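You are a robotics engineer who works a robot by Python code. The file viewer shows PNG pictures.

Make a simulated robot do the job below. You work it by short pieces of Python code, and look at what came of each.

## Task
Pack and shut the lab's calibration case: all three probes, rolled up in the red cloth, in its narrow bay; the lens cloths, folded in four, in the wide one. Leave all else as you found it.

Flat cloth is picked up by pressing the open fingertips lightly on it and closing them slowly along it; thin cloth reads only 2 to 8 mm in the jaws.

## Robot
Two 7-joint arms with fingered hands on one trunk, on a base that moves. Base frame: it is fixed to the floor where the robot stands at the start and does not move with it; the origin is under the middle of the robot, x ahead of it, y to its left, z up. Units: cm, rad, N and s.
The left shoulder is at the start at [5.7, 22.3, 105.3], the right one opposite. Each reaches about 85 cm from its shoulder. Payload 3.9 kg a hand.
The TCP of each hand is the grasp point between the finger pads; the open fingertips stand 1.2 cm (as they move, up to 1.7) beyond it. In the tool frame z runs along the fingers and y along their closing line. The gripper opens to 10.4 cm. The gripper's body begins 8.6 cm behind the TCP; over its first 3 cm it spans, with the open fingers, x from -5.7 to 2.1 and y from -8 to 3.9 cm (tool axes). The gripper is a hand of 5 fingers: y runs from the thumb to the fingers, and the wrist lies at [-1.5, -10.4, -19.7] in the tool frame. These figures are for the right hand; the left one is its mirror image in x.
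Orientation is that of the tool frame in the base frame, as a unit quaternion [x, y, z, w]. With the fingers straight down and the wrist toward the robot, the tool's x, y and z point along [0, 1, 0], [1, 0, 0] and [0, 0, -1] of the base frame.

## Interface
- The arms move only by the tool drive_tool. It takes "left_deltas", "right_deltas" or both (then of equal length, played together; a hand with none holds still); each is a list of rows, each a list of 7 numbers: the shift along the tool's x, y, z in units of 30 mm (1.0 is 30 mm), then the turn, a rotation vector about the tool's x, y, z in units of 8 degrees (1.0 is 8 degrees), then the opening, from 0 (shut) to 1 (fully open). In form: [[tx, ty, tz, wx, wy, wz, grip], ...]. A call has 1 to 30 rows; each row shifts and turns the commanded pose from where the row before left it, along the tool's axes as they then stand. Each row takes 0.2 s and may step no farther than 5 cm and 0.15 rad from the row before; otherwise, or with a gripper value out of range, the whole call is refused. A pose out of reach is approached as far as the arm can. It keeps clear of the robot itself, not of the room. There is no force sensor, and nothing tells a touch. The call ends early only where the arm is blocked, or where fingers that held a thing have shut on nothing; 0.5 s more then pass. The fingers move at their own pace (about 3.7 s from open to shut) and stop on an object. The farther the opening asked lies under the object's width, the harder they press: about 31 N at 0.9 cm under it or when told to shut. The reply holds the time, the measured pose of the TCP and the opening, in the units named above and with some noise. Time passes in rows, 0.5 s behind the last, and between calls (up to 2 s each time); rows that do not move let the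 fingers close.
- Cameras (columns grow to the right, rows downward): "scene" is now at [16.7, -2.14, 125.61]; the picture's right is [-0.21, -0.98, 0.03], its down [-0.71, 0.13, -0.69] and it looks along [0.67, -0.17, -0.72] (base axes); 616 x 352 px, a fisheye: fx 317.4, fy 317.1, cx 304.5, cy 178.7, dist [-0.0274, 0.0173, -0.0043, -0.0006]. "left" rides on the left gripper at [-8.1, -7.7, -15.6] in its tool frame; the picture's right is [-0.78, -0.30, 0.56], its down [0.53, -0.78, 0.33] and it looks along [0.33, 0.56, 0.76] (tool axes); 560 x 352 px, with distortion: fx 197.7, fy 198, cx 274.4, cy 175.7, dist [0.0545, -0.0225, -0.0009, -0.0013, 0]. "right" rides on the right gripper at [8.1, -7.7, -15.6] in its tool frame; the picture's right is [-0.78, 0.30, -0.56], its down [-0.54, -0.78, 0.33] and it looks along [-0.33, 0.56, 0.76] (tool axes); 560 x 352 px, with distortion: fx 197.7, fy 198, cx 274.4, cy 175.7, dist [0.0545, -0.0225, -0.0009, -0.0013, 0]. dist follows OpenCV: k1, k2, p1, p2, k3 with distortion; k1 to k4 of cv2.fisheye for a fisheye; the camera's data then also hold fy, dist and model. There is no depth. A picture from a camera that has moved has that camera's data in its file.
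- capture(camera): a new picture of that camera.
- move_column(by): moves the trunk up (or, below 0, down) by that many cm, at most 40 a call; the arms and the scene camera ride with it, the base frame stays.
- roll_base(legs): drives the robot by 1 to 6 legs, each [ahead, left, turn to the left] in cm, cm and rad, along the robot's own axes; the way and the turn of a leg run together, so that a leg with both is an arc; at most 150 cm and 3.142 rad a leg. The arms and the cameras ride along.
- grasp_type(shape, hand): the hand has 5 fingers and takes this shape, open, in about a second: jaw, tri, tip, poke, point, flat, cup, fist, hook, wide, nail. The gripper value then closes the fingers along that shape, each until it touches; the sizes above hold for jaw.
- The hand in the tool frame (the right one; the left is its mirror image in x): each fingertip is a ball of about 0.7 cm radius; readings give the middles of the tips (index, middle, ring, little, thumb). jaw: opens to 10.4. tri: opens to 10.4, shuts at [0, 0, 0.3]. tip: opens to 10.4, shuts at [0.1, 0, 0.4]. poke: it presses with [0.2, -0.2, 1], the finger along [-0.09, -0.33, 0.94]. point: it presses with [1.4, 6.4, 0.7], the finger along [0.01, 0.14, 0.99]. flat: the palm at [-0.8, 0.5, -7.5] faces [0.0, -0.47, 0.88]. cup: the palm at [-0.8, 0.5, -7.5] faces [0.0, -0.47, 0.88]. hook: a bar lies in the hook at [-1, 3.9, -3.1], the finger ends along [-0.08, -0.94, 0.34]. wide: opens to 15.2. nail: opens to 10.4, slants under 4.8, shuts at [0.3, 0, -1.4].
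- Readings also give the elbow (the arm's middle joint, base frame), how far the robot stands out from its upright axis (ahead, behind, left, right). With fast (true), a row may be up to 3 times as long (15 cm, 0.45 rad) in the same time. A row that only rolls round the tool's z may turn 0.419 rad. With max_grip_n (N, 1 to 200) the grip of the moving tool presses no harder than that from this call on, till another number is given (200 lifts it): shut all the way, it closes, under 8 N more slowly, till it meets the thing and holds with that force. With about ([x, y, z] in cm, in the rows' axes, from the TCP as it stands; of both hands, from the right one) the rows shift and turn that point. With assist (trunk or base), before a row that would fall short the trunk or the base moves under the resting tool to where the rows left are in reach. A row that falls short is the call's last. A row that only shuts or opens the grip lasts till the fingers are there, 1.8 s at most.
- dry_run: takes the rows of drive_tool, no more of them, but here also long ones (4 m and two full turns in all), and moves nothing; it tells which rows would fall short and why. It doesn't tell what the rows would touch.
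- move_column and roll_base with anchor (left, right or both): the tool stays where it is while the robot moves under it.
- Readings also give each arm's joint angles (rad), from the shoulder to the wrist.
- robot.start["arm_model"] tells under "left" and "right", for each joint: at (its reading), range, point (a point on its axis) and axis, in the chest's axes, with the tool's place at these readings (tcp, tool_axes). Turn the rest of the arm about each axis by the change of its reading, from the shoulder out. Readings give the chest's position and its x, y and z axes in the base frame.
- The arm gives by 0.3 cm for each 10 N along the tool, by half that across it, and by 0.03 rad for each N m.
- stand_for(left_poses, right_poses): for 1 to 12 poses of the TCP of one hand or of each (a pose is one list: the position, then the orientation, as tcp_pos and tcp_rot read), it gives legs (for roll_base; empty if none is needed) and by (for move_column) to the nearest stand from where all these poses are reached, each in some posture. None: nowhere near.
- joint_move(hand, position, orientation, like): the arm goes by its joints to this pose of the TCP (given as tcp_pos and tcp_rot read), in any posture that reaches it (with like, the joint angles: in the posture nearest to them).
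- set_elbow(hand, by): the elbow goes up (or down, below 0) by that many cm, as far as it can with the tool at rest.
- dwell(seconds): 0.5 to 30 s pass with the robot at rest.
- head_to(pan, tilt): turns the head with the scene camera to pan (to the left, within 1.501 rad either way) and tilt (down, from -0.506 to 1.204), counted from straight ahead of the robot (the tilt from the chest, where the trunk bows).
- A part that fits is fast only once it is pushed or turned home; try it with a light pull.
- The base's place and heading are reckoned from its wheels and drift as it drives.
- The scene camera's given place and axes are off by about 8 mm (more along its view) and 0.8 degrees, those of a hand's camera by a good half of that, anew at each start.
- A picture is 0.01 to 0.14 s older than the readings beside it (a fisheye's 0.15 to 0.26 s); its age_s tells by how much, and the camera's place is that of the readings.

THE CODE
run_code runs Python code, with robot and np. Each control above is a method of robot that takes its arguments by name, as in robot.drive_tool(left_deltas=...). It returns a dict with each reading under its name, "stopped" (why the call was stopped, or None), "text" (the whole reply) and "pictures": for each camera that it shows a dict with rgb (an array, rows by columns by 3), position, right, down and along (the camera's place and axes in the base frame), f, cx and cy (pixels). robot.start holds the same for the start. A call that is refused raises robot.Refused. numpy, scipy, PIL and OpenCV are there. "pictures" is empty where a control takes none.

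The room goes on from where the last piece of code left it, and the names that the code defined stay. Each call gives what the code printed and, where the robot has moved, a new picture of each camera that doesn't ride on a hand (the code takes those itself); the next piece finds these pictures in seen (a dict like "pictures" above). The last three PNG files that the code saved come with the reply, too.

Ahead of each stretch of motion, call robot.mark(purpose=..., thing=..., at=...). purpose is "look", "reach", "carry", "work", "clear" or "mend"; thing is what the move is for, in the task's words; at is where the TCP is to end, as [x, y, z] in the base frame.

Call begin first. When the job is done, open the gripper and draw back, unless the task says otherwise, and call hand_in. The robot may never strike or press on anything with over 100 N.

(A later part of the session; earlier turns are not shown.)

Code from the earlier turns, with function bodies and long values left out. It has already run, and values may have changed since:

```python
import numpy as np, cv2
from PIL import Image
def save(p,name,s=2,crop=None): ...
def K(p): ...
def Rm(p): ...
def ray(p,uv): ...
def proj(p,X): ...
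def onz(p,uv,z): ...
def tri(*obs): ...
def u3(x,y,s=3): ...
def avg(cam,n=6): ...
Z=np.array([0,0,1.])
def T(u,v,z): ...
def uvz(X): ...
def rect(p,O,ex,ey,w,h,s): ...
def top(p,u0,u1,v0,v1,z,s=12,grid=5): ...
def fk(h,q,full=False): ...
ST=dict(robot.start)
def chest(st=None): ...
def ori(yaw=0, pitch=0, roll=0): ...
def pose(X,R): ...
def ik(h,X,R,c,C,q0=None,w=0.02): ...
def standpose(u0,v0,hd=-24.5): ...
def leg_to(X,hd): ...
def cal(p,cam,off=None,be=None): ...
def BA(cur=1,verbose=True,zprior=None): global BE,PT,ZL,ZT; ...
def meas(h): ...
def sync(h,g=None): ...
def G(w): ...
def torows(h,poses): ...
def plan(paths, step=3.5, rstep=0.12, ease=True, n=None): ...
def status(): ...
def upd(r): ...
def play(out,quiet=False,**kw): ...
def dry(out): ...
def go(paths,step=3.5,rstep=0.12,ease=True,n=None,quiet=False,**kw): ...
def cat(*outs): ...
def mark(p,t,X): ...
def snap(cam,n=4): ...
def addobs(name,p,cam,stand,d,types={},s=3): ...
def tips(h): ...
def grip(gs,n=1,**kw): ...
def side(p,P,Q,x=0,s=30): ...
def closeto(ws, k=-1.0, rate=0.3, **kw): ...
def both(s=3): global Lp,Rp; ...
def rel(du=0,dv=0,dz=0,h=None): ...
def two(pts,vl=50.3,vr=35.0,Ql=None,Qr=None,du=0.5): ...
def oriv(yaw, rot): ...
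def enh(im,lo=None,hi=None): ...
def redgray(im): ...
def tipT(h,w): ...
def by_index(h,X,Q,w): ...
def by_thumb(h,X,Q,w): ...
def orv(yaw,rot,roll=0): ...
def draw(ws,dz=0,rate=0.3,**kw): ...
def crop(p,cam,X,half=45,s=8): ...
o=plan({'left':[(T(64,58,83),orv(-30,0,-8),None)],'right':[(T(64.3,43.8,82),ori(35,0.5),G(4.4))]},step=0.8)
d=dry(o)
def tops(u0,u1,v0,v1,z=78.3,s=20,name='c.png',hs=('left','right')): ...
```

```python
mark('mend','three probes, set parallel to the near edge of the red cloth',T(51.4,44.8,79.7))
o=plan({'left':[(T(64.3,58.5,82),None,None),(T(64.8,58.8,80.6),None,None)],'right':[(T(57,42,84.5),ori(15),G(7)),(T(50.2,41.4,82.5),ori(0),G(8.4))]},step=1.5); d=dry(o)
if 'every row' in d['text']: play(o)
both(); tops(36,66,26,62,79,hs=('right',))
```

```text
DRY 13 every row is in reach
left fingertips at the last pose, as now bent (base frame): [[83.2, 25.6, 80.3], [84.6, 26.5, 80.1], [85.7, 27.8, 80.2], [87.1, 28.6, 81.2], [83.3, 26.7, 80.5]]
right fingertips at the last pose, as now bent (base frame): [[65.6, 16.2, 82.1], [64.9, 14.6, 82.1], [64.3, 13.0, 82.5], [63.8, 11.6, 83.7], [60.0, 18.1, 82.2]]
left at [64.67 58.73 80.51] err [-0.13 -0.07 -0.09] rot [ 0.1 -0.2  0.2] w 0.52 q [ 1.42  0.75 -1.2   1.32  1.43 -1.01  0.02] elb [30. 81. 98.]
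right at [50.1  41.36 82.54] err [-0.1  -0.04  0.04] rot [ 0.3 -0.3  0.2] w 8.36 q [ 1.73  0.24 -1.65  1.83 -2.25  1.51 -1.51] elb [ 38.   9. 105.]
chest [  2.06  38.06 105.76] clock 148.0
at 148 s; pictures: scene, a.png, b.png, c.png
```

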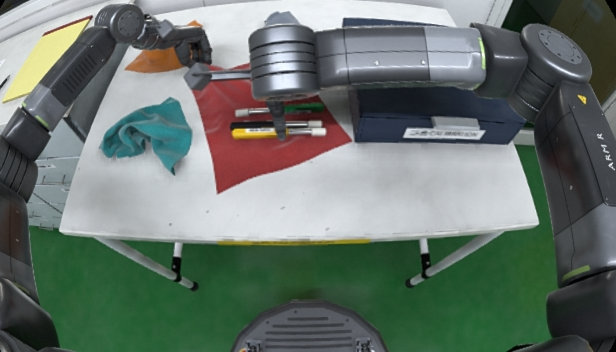

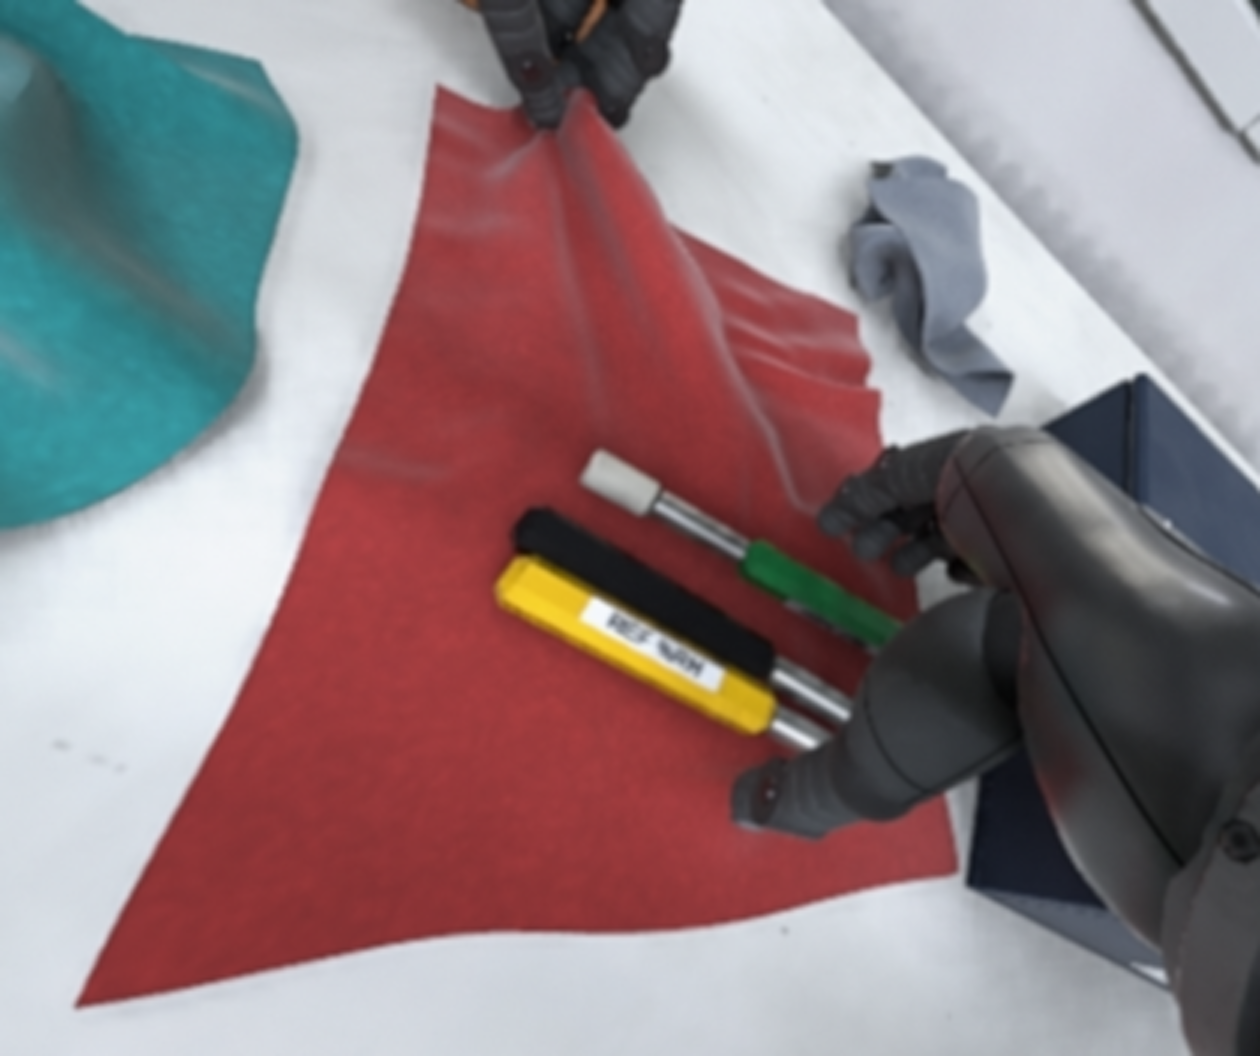

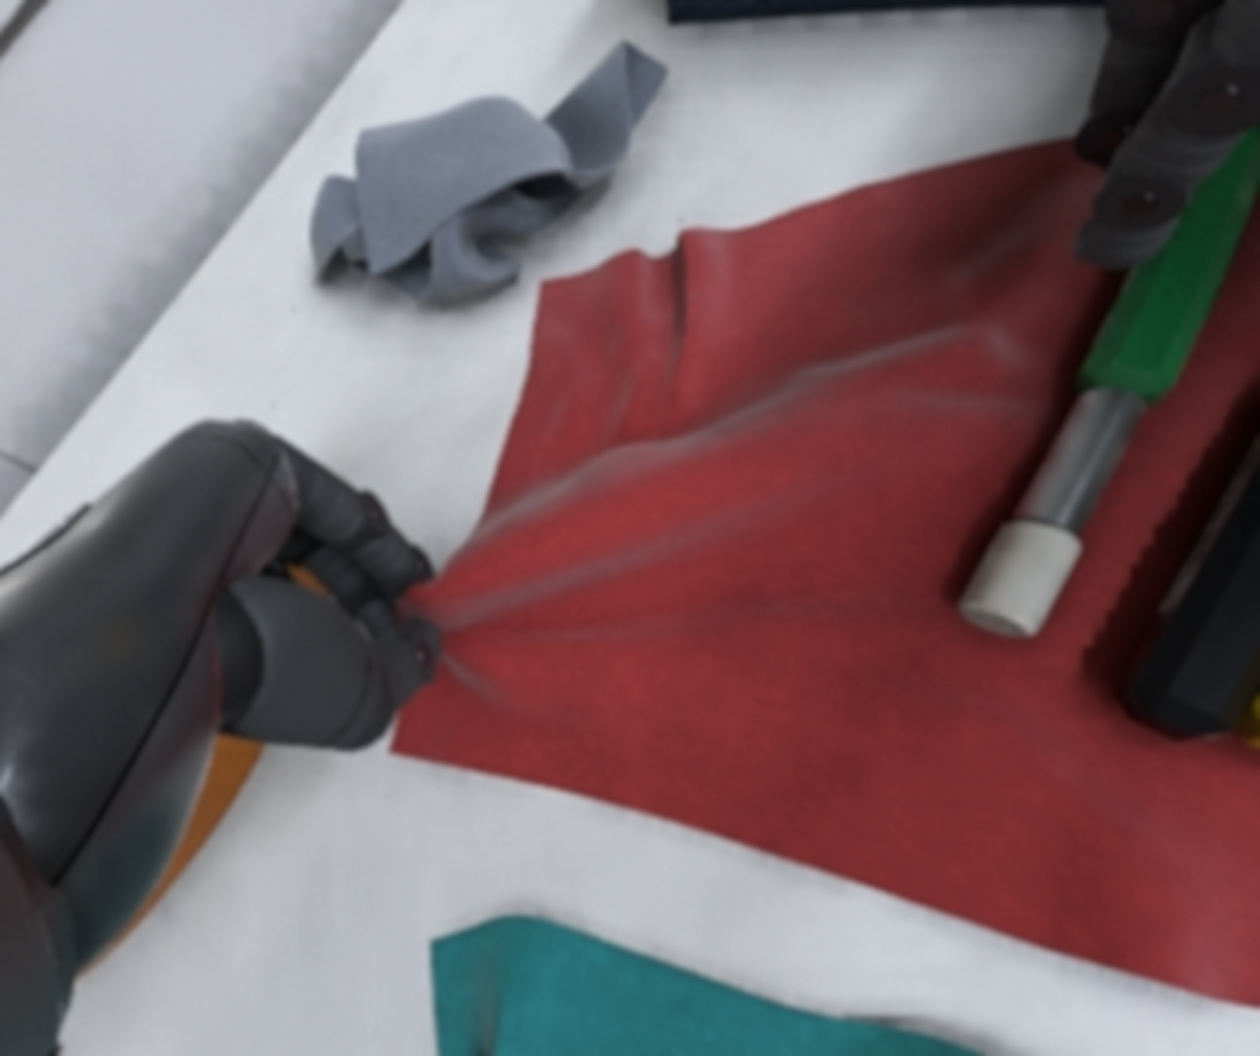

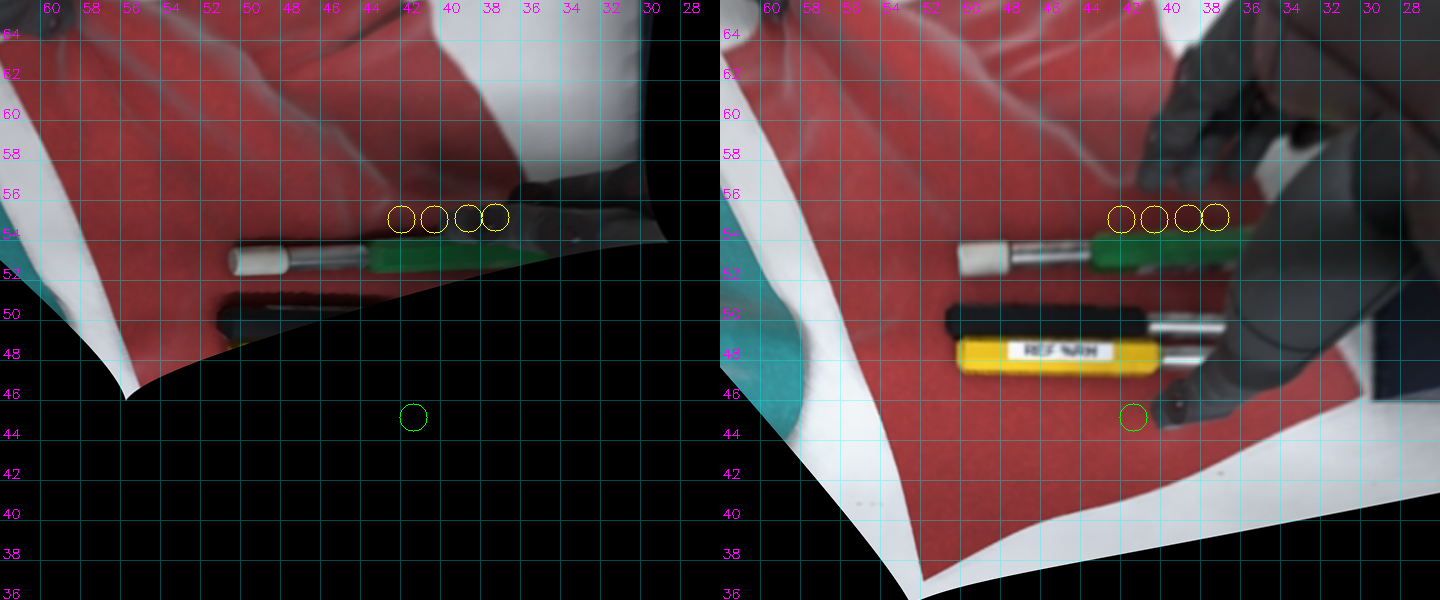

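```python
go({'right':[(T(50.9,42.0,79.6),None,None)]},step=1.0,quiet=True)
go({'right':[(None,None,G(4.4))]},n=11,ease=False,max_grip_n=4); print(ST['right_fingertips'])
both(); tops(36,66,26,62,79,hs=('right',))
```

```text
left at [64.67 58.73 80.53] err [-0.13 -0.07 -0.07] rot [ 0.1 -0.2  0.2] w 0.52 q [ 1.42  0.75 -1.2   1.32  1.43 -1.01  0.02] elb [30. 81. 98.]
right at [50.83 41.93 79.67] err [-0.07 -0.07  0.07] rot [ 0.3 -0.3  0.2] w 4.47 q [ 1.68  0.21 -1.69  1.78 -2.31  1.47 -1.5 ] elb [ 38.  10. 103.]
chest [  2.07  38.06 105.76] clock 153.0
[[0.62, 2.98, 0.31], [-1.16, 3.07, 0.47], [-2.78, 3.15, 0.14], [-4.2, 2.93, -1.24], [0.0, -2.97, 0.32]]
at 153 s; pictures: scene, a.png, b.png, c.png
```

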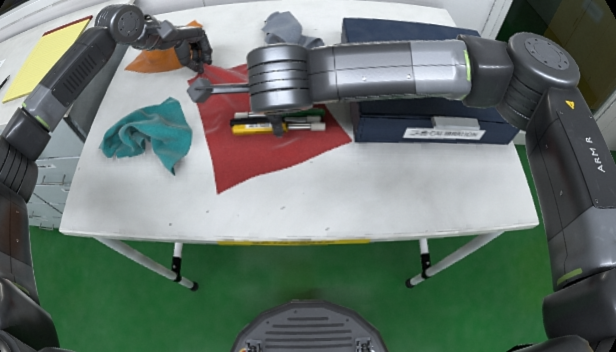

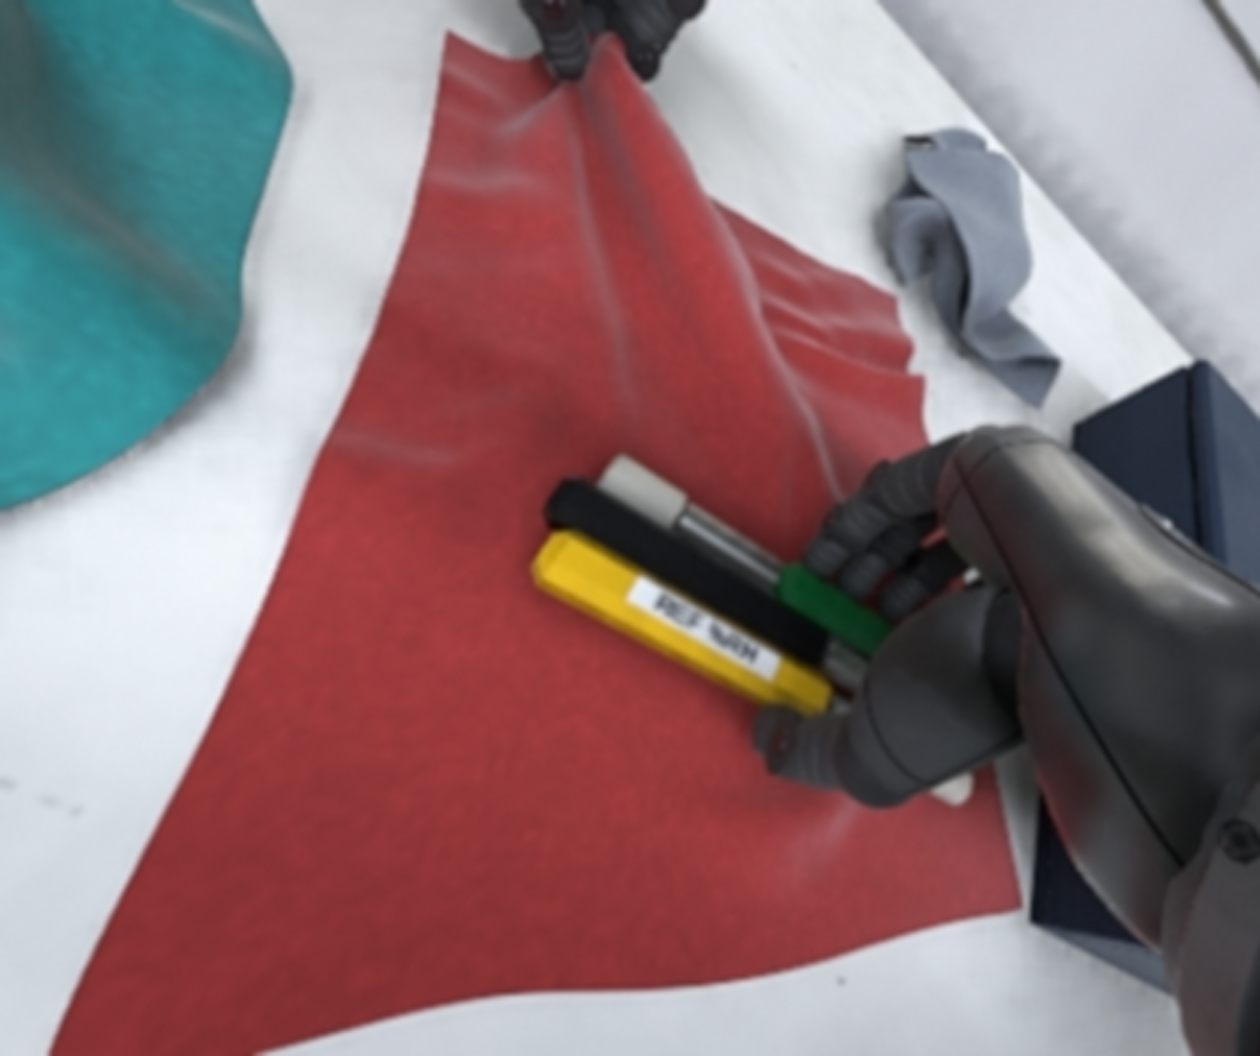

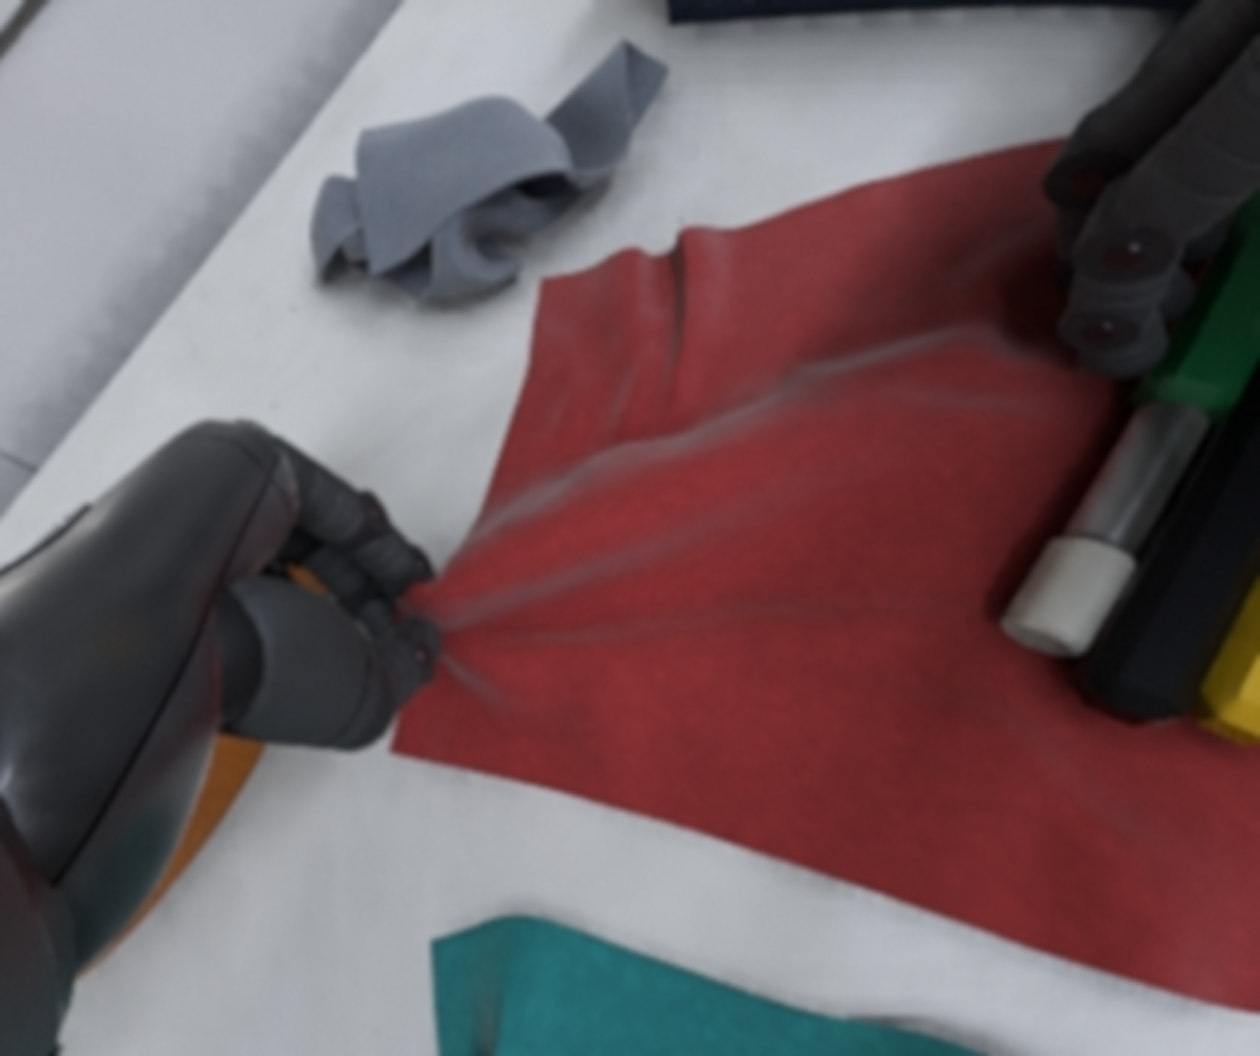

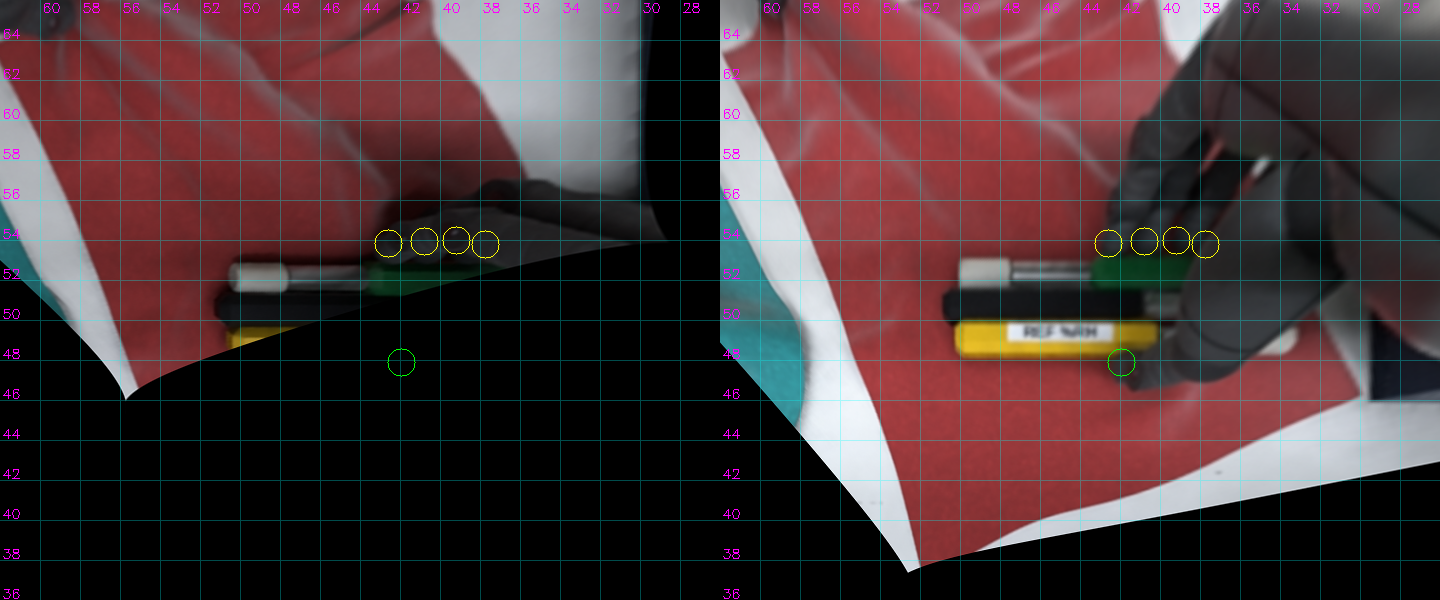

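```python
go({'right':[(None,None,G(3.8))]},n=2,ease=False,quiet=True)
go({'right':[(T(51.4,43.3,79.75),ori(11),None),(T(51.9,44.8,79.65),ori(22),None)]},step=0.5,rstep=0.06); print(ST['right_fingertips'])
both(); tops(36,66,26,62,79,hs=('right',))
```

```text
left at [64.67 58.74 80.53] err [-0.13 -0.06 -0.07] rot [ 0.1 -0.2  0.2] w 0.52 q [ 1.42  0.75 -1.2   1.32  1.43 -1.01  0.02] elb [30. 81. 98.]
right at [51.8  44.75 79.68] err [-0.1  -0.05  0.03] rot [ 0.4 -0.   0.1] w 4.36 q [ 1.7   0.23 -1.7   1.72 -2.25  1.18 -1.88] elb [ 38.  10. 104.]
chest [  2.08  38.05 105.76] clock 160.6
[[0.62, 2.96, 0.45], [-1.09, 2.84, 0.4], [-2.82, 2.81, 0.05], [-4.24, 2.6, -1.15], [0.02, -3.04, 0.38]]
at 161 s; pictures: scene, a.png, b.png, c.png
```

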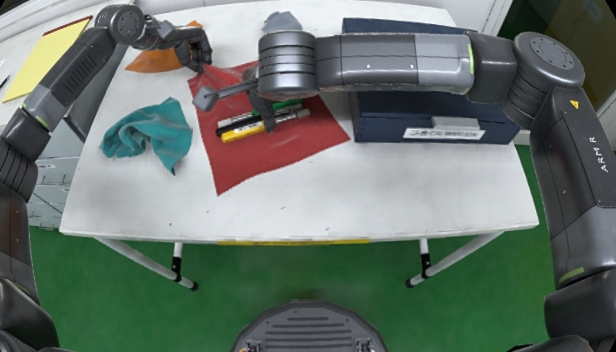

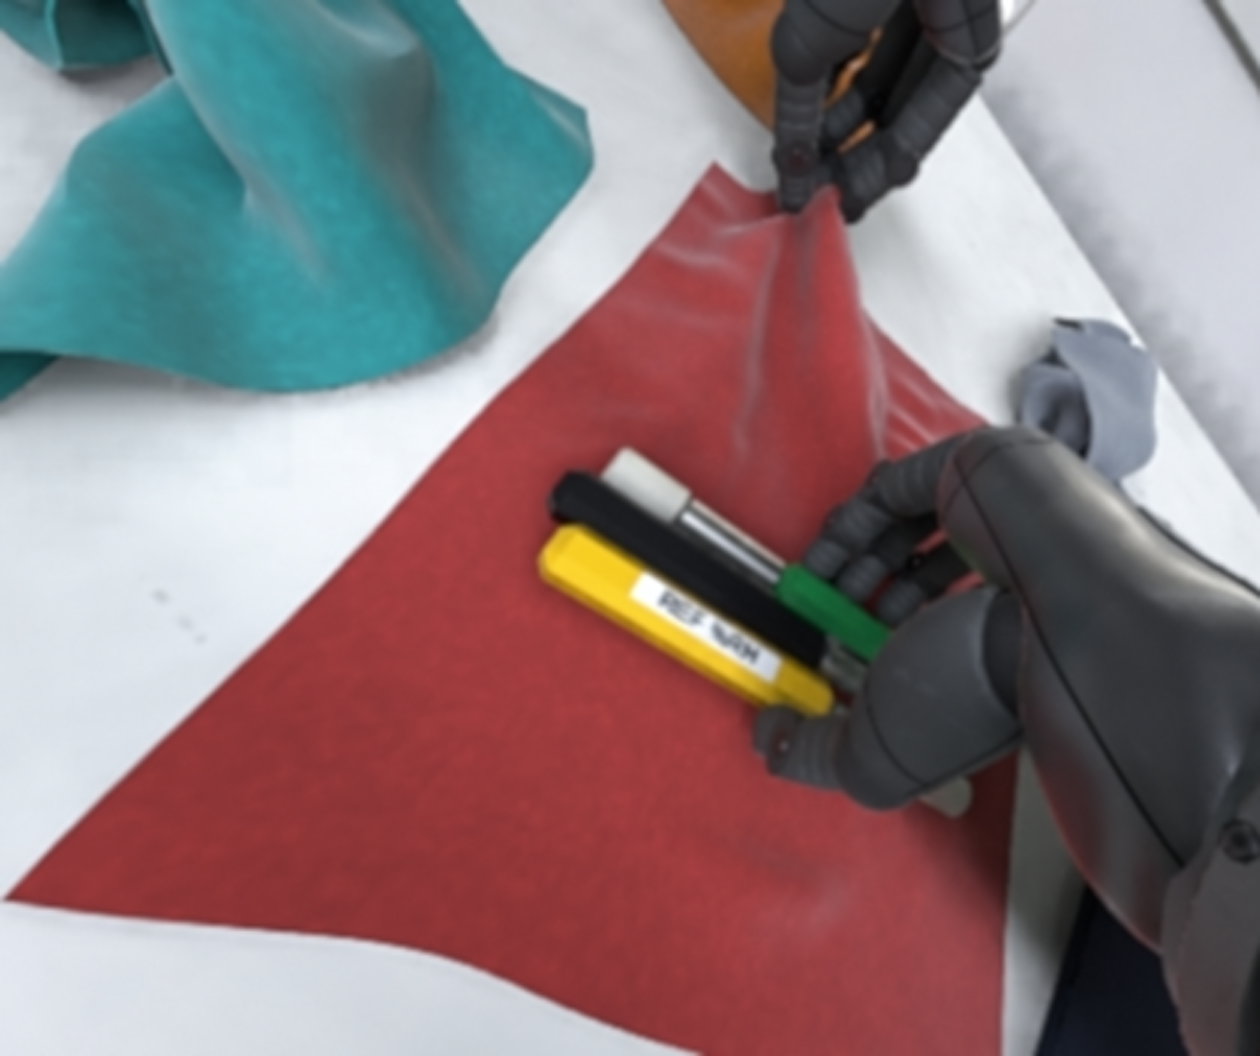

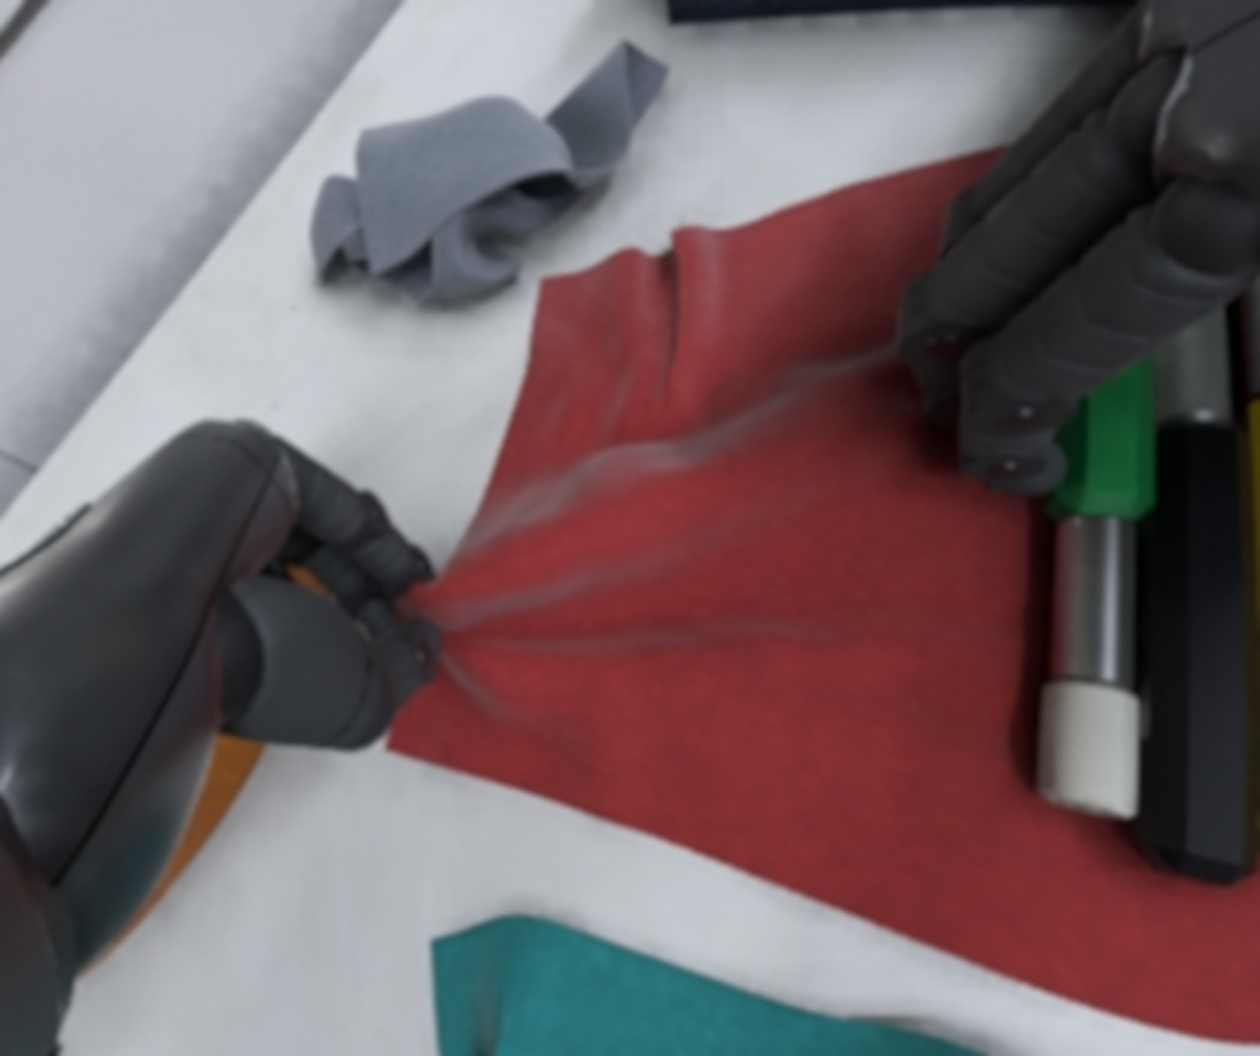

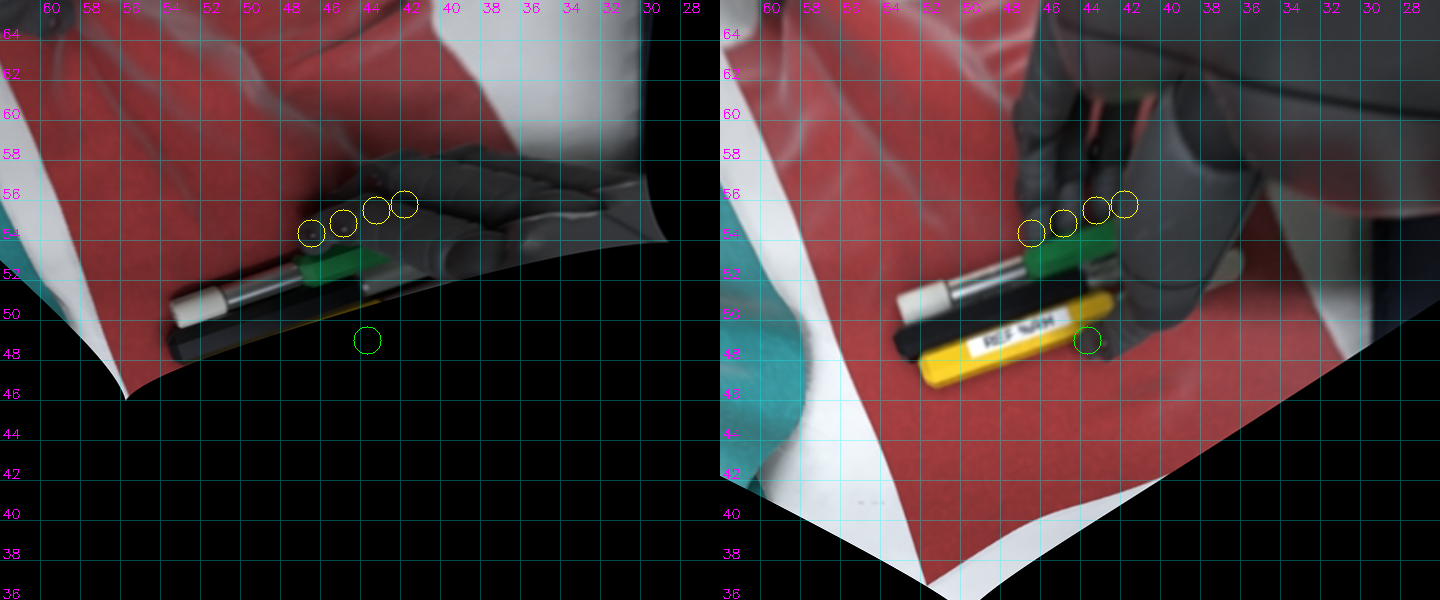

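```python
mark('clear','probes and corner of the red cloth',T(52,44.6,84))
go({'right':[(T(52.3,44.6,79.6),None,None)],'left':[(T(65.0,58.9,80.0),None,None)]},n=2,ease=False,quiet=True)
go({'right':[(None,None,G(5.8))],'left':[(T(65.4,58.9,80.2),None,G(3))]},n=4,ease=False,quiet=True,max_grip_n=15)
mark('reach','near edge of the red cloth',T(43.5,42.5,79))
o=plan({'right':[(T(52.2,44.4,83),None,None),(T(48.5,39,84.5),ori(36),G(4.8)),(T(46.7,36.7,82),ori(43,0.5),G(4.4))],
        'left':[(T(65,59,84.5),None,None),(T(52,57,88),ori(-12),G(4.4)),(T(41.8,48.8,82),ori(0,0.5),G(4.4))]},step=2.5); d=dry(o)
if 'every row' in d['text']: play(o)
both(); tops(32,66,24,60,78.3)
```

```text
DRY 16 every row is in reach
left fingertips at the last pose, as now bent (base frame): [[59.9, 25.6, 81.6], [60.6, 27.2, 81.6], [61.3, 28.6, 82.0], [62.0, 29.9, 83.2], [56.0, 28.0, 81.6]]
right fingertips at the last pose, as now bent (base frame): [[60.8, 15.7, 81.7], [61.3, 14.1, 81.7], [61.9, 12.5, 82.0], [62.4, 11.1, 83.3], [54.1, 12.8, 81.7]]
left at [41.66 48.71 81.98] err [-0.14 -0.09 -0.02] rot [ 0.2 -0.  -0.2] w 4.17 q [ 1.45  0.73 -1.41  2.39  0.73 -1.72  1.54] elb [31. 80. 98.]
right at [46.64 36.55 82.02] err [-0.06 -0.15  0.02] rot [ 0.2  0.1 -0.3] w 4.55 q [ 1.73  0.59 -1.68  2.03 -2.1   0.99 -2.29] elb [ 34.  -1. 105.]
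chest [  1.97  37.97 105.78] clock 167.0
at 167 s; pictures: scene, a.png, b.png, c.png
```

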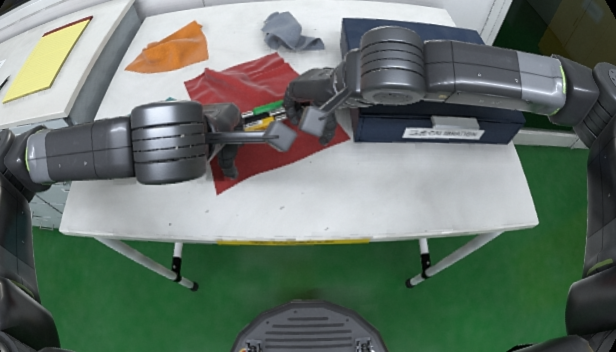

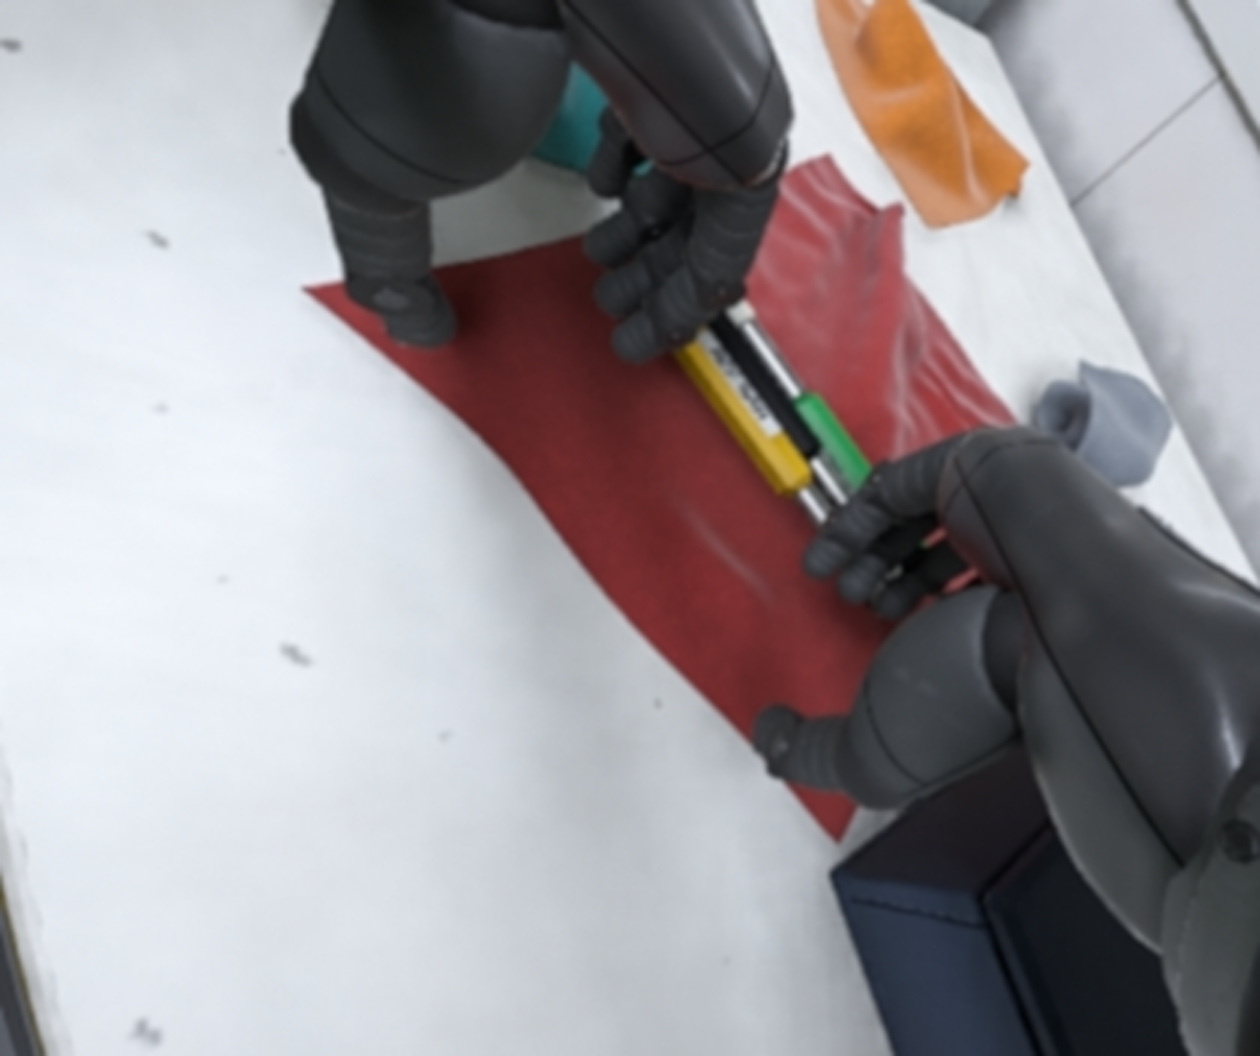

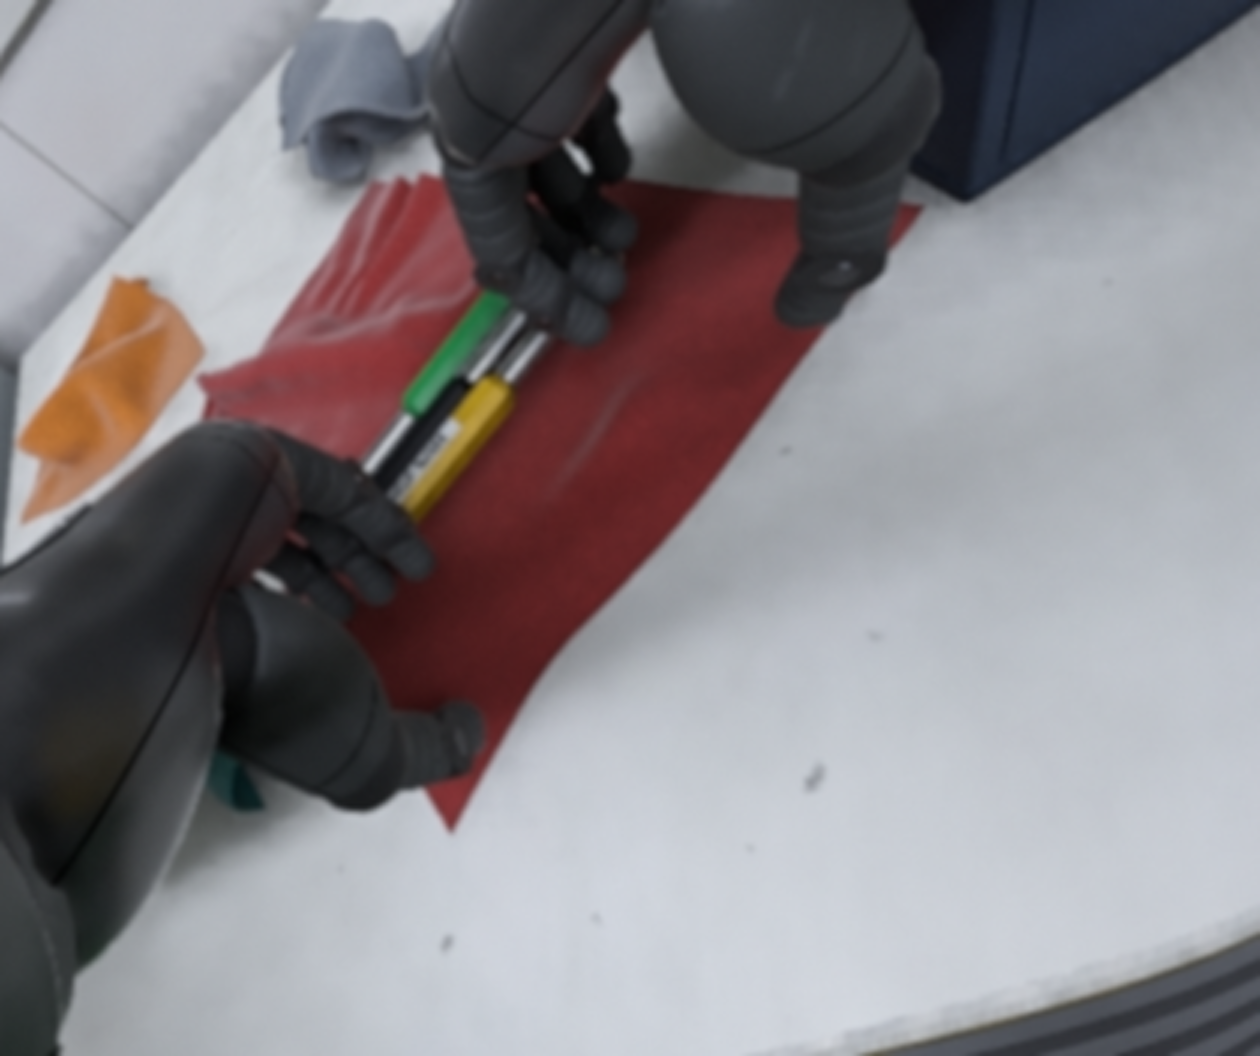

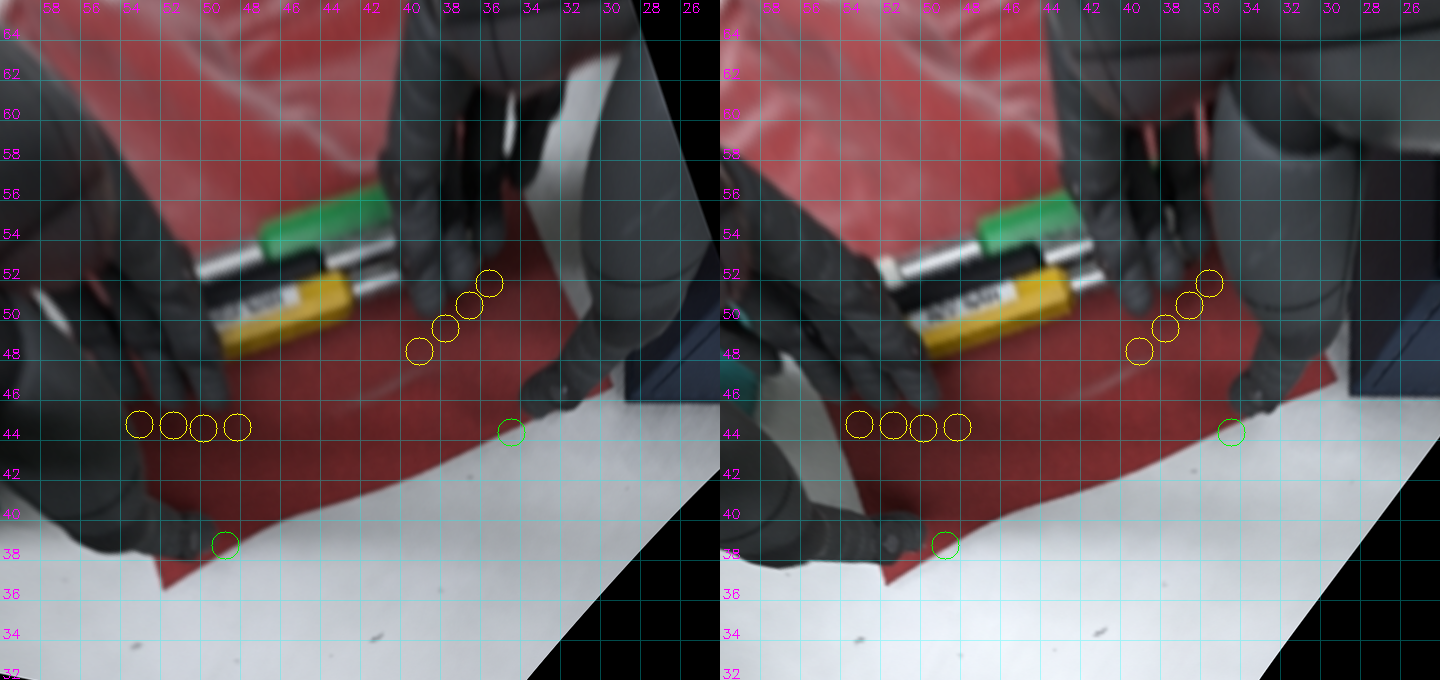

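```python
PLp,PRp=T(42.15,48.9,78.87),T(47.45,36.7,78.87)
o=plan({'left':[(PLp+Z*1.0,None,None),(PLp,None,None)],'right':[(PRp+Z*1.0,None,None),(PRp,None,None)]},step=0.8); d=dry(o)
if 'every row' in d['text']:
    play(o)
    mark('work','near edge of the red cloth',T(44.8,42.8,79))
    closeto({'left':1.6,'right':1.6},k=0,max_grip_n=15,quiet=True)
    closeto({'left':0,'right':0},k=0,rate=0.45)
    print(ST['left_fingertips'],ST['right_fingertips'])
both()
```

```text
DRY 5 every row is in reach
left fingertips at the last pose, as now bent (base frame): [[60.9, 25.3, 78.5], [61.6, 26.8, 78.5], [62.4, 28.3, 78.9], [63.1, 29.6, 80.1], [55.8, 28.3, 78.5]]
right fingertips at the last pose, as now bent (base frame): [[60.9, 15.2, 78.5], [61.5, 13.6, 78.5], [62.0, 12.0, 78.8], [62.7, 10.6, 80.1], [55.3, 12.7, 78.6]]
left at [42.01 48.74 79.25] err [-0.14 -0.16  0.38] rot [ 0.1 -0.1 -0.2] w 4.24 q [ 1.4   0.74 -1.47  2.35  0.64 -1.66  1.54] elb [30. 80. 97.]
right at [47.37 36.62 79.25] err [-0.08 -0.08  0.38] rot [ 0.  -0.2  0.2] w 4.58 q [ 1.67  0.58 -1.71  1.98 -2.17  0.94 -2.3 ] elb [ 34.  -1. 103.]
chest [  1.78  37.94 105.86] clock 168.5
left at [42.07 48.76 79.12] err [-0.08 -0.14  0.25] rot [-0.  -0.4 -0.3] w 0.87 q [ 1.39  0.74 -1.47  2.36  0.63 -1.66  1.54] elb [30. 81. 97.]
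right at [47.43 36.61 79.12] err [-0.02 -0.09  0.25] rot [ 0.3 -0.5  0.2] w 0.64 q [ 1.67  0.58 -1.71  1.99 -2.18  0.94 -2.3 ] elb [ 34.  -1. 103.]
chest [  1.87  37.95 105.83] clock 175.9
[[-0.62, 1.04, 0.38], [1.12, 0.92, 0.21], [2.72, 0.66, 0.02], [4.32, 0.87, -1.12], [0.04, -0.32, -0.02]] [[0.56, 0.73, 0.26], [-1.09, 0.72, 0.25], [-2.82, 0.49, 0.1], [-4.29, 0.68, -1.19], [-0.04, 0.12, -0.12]]
at 176 s; pictures: scene, a.png, b.png
```

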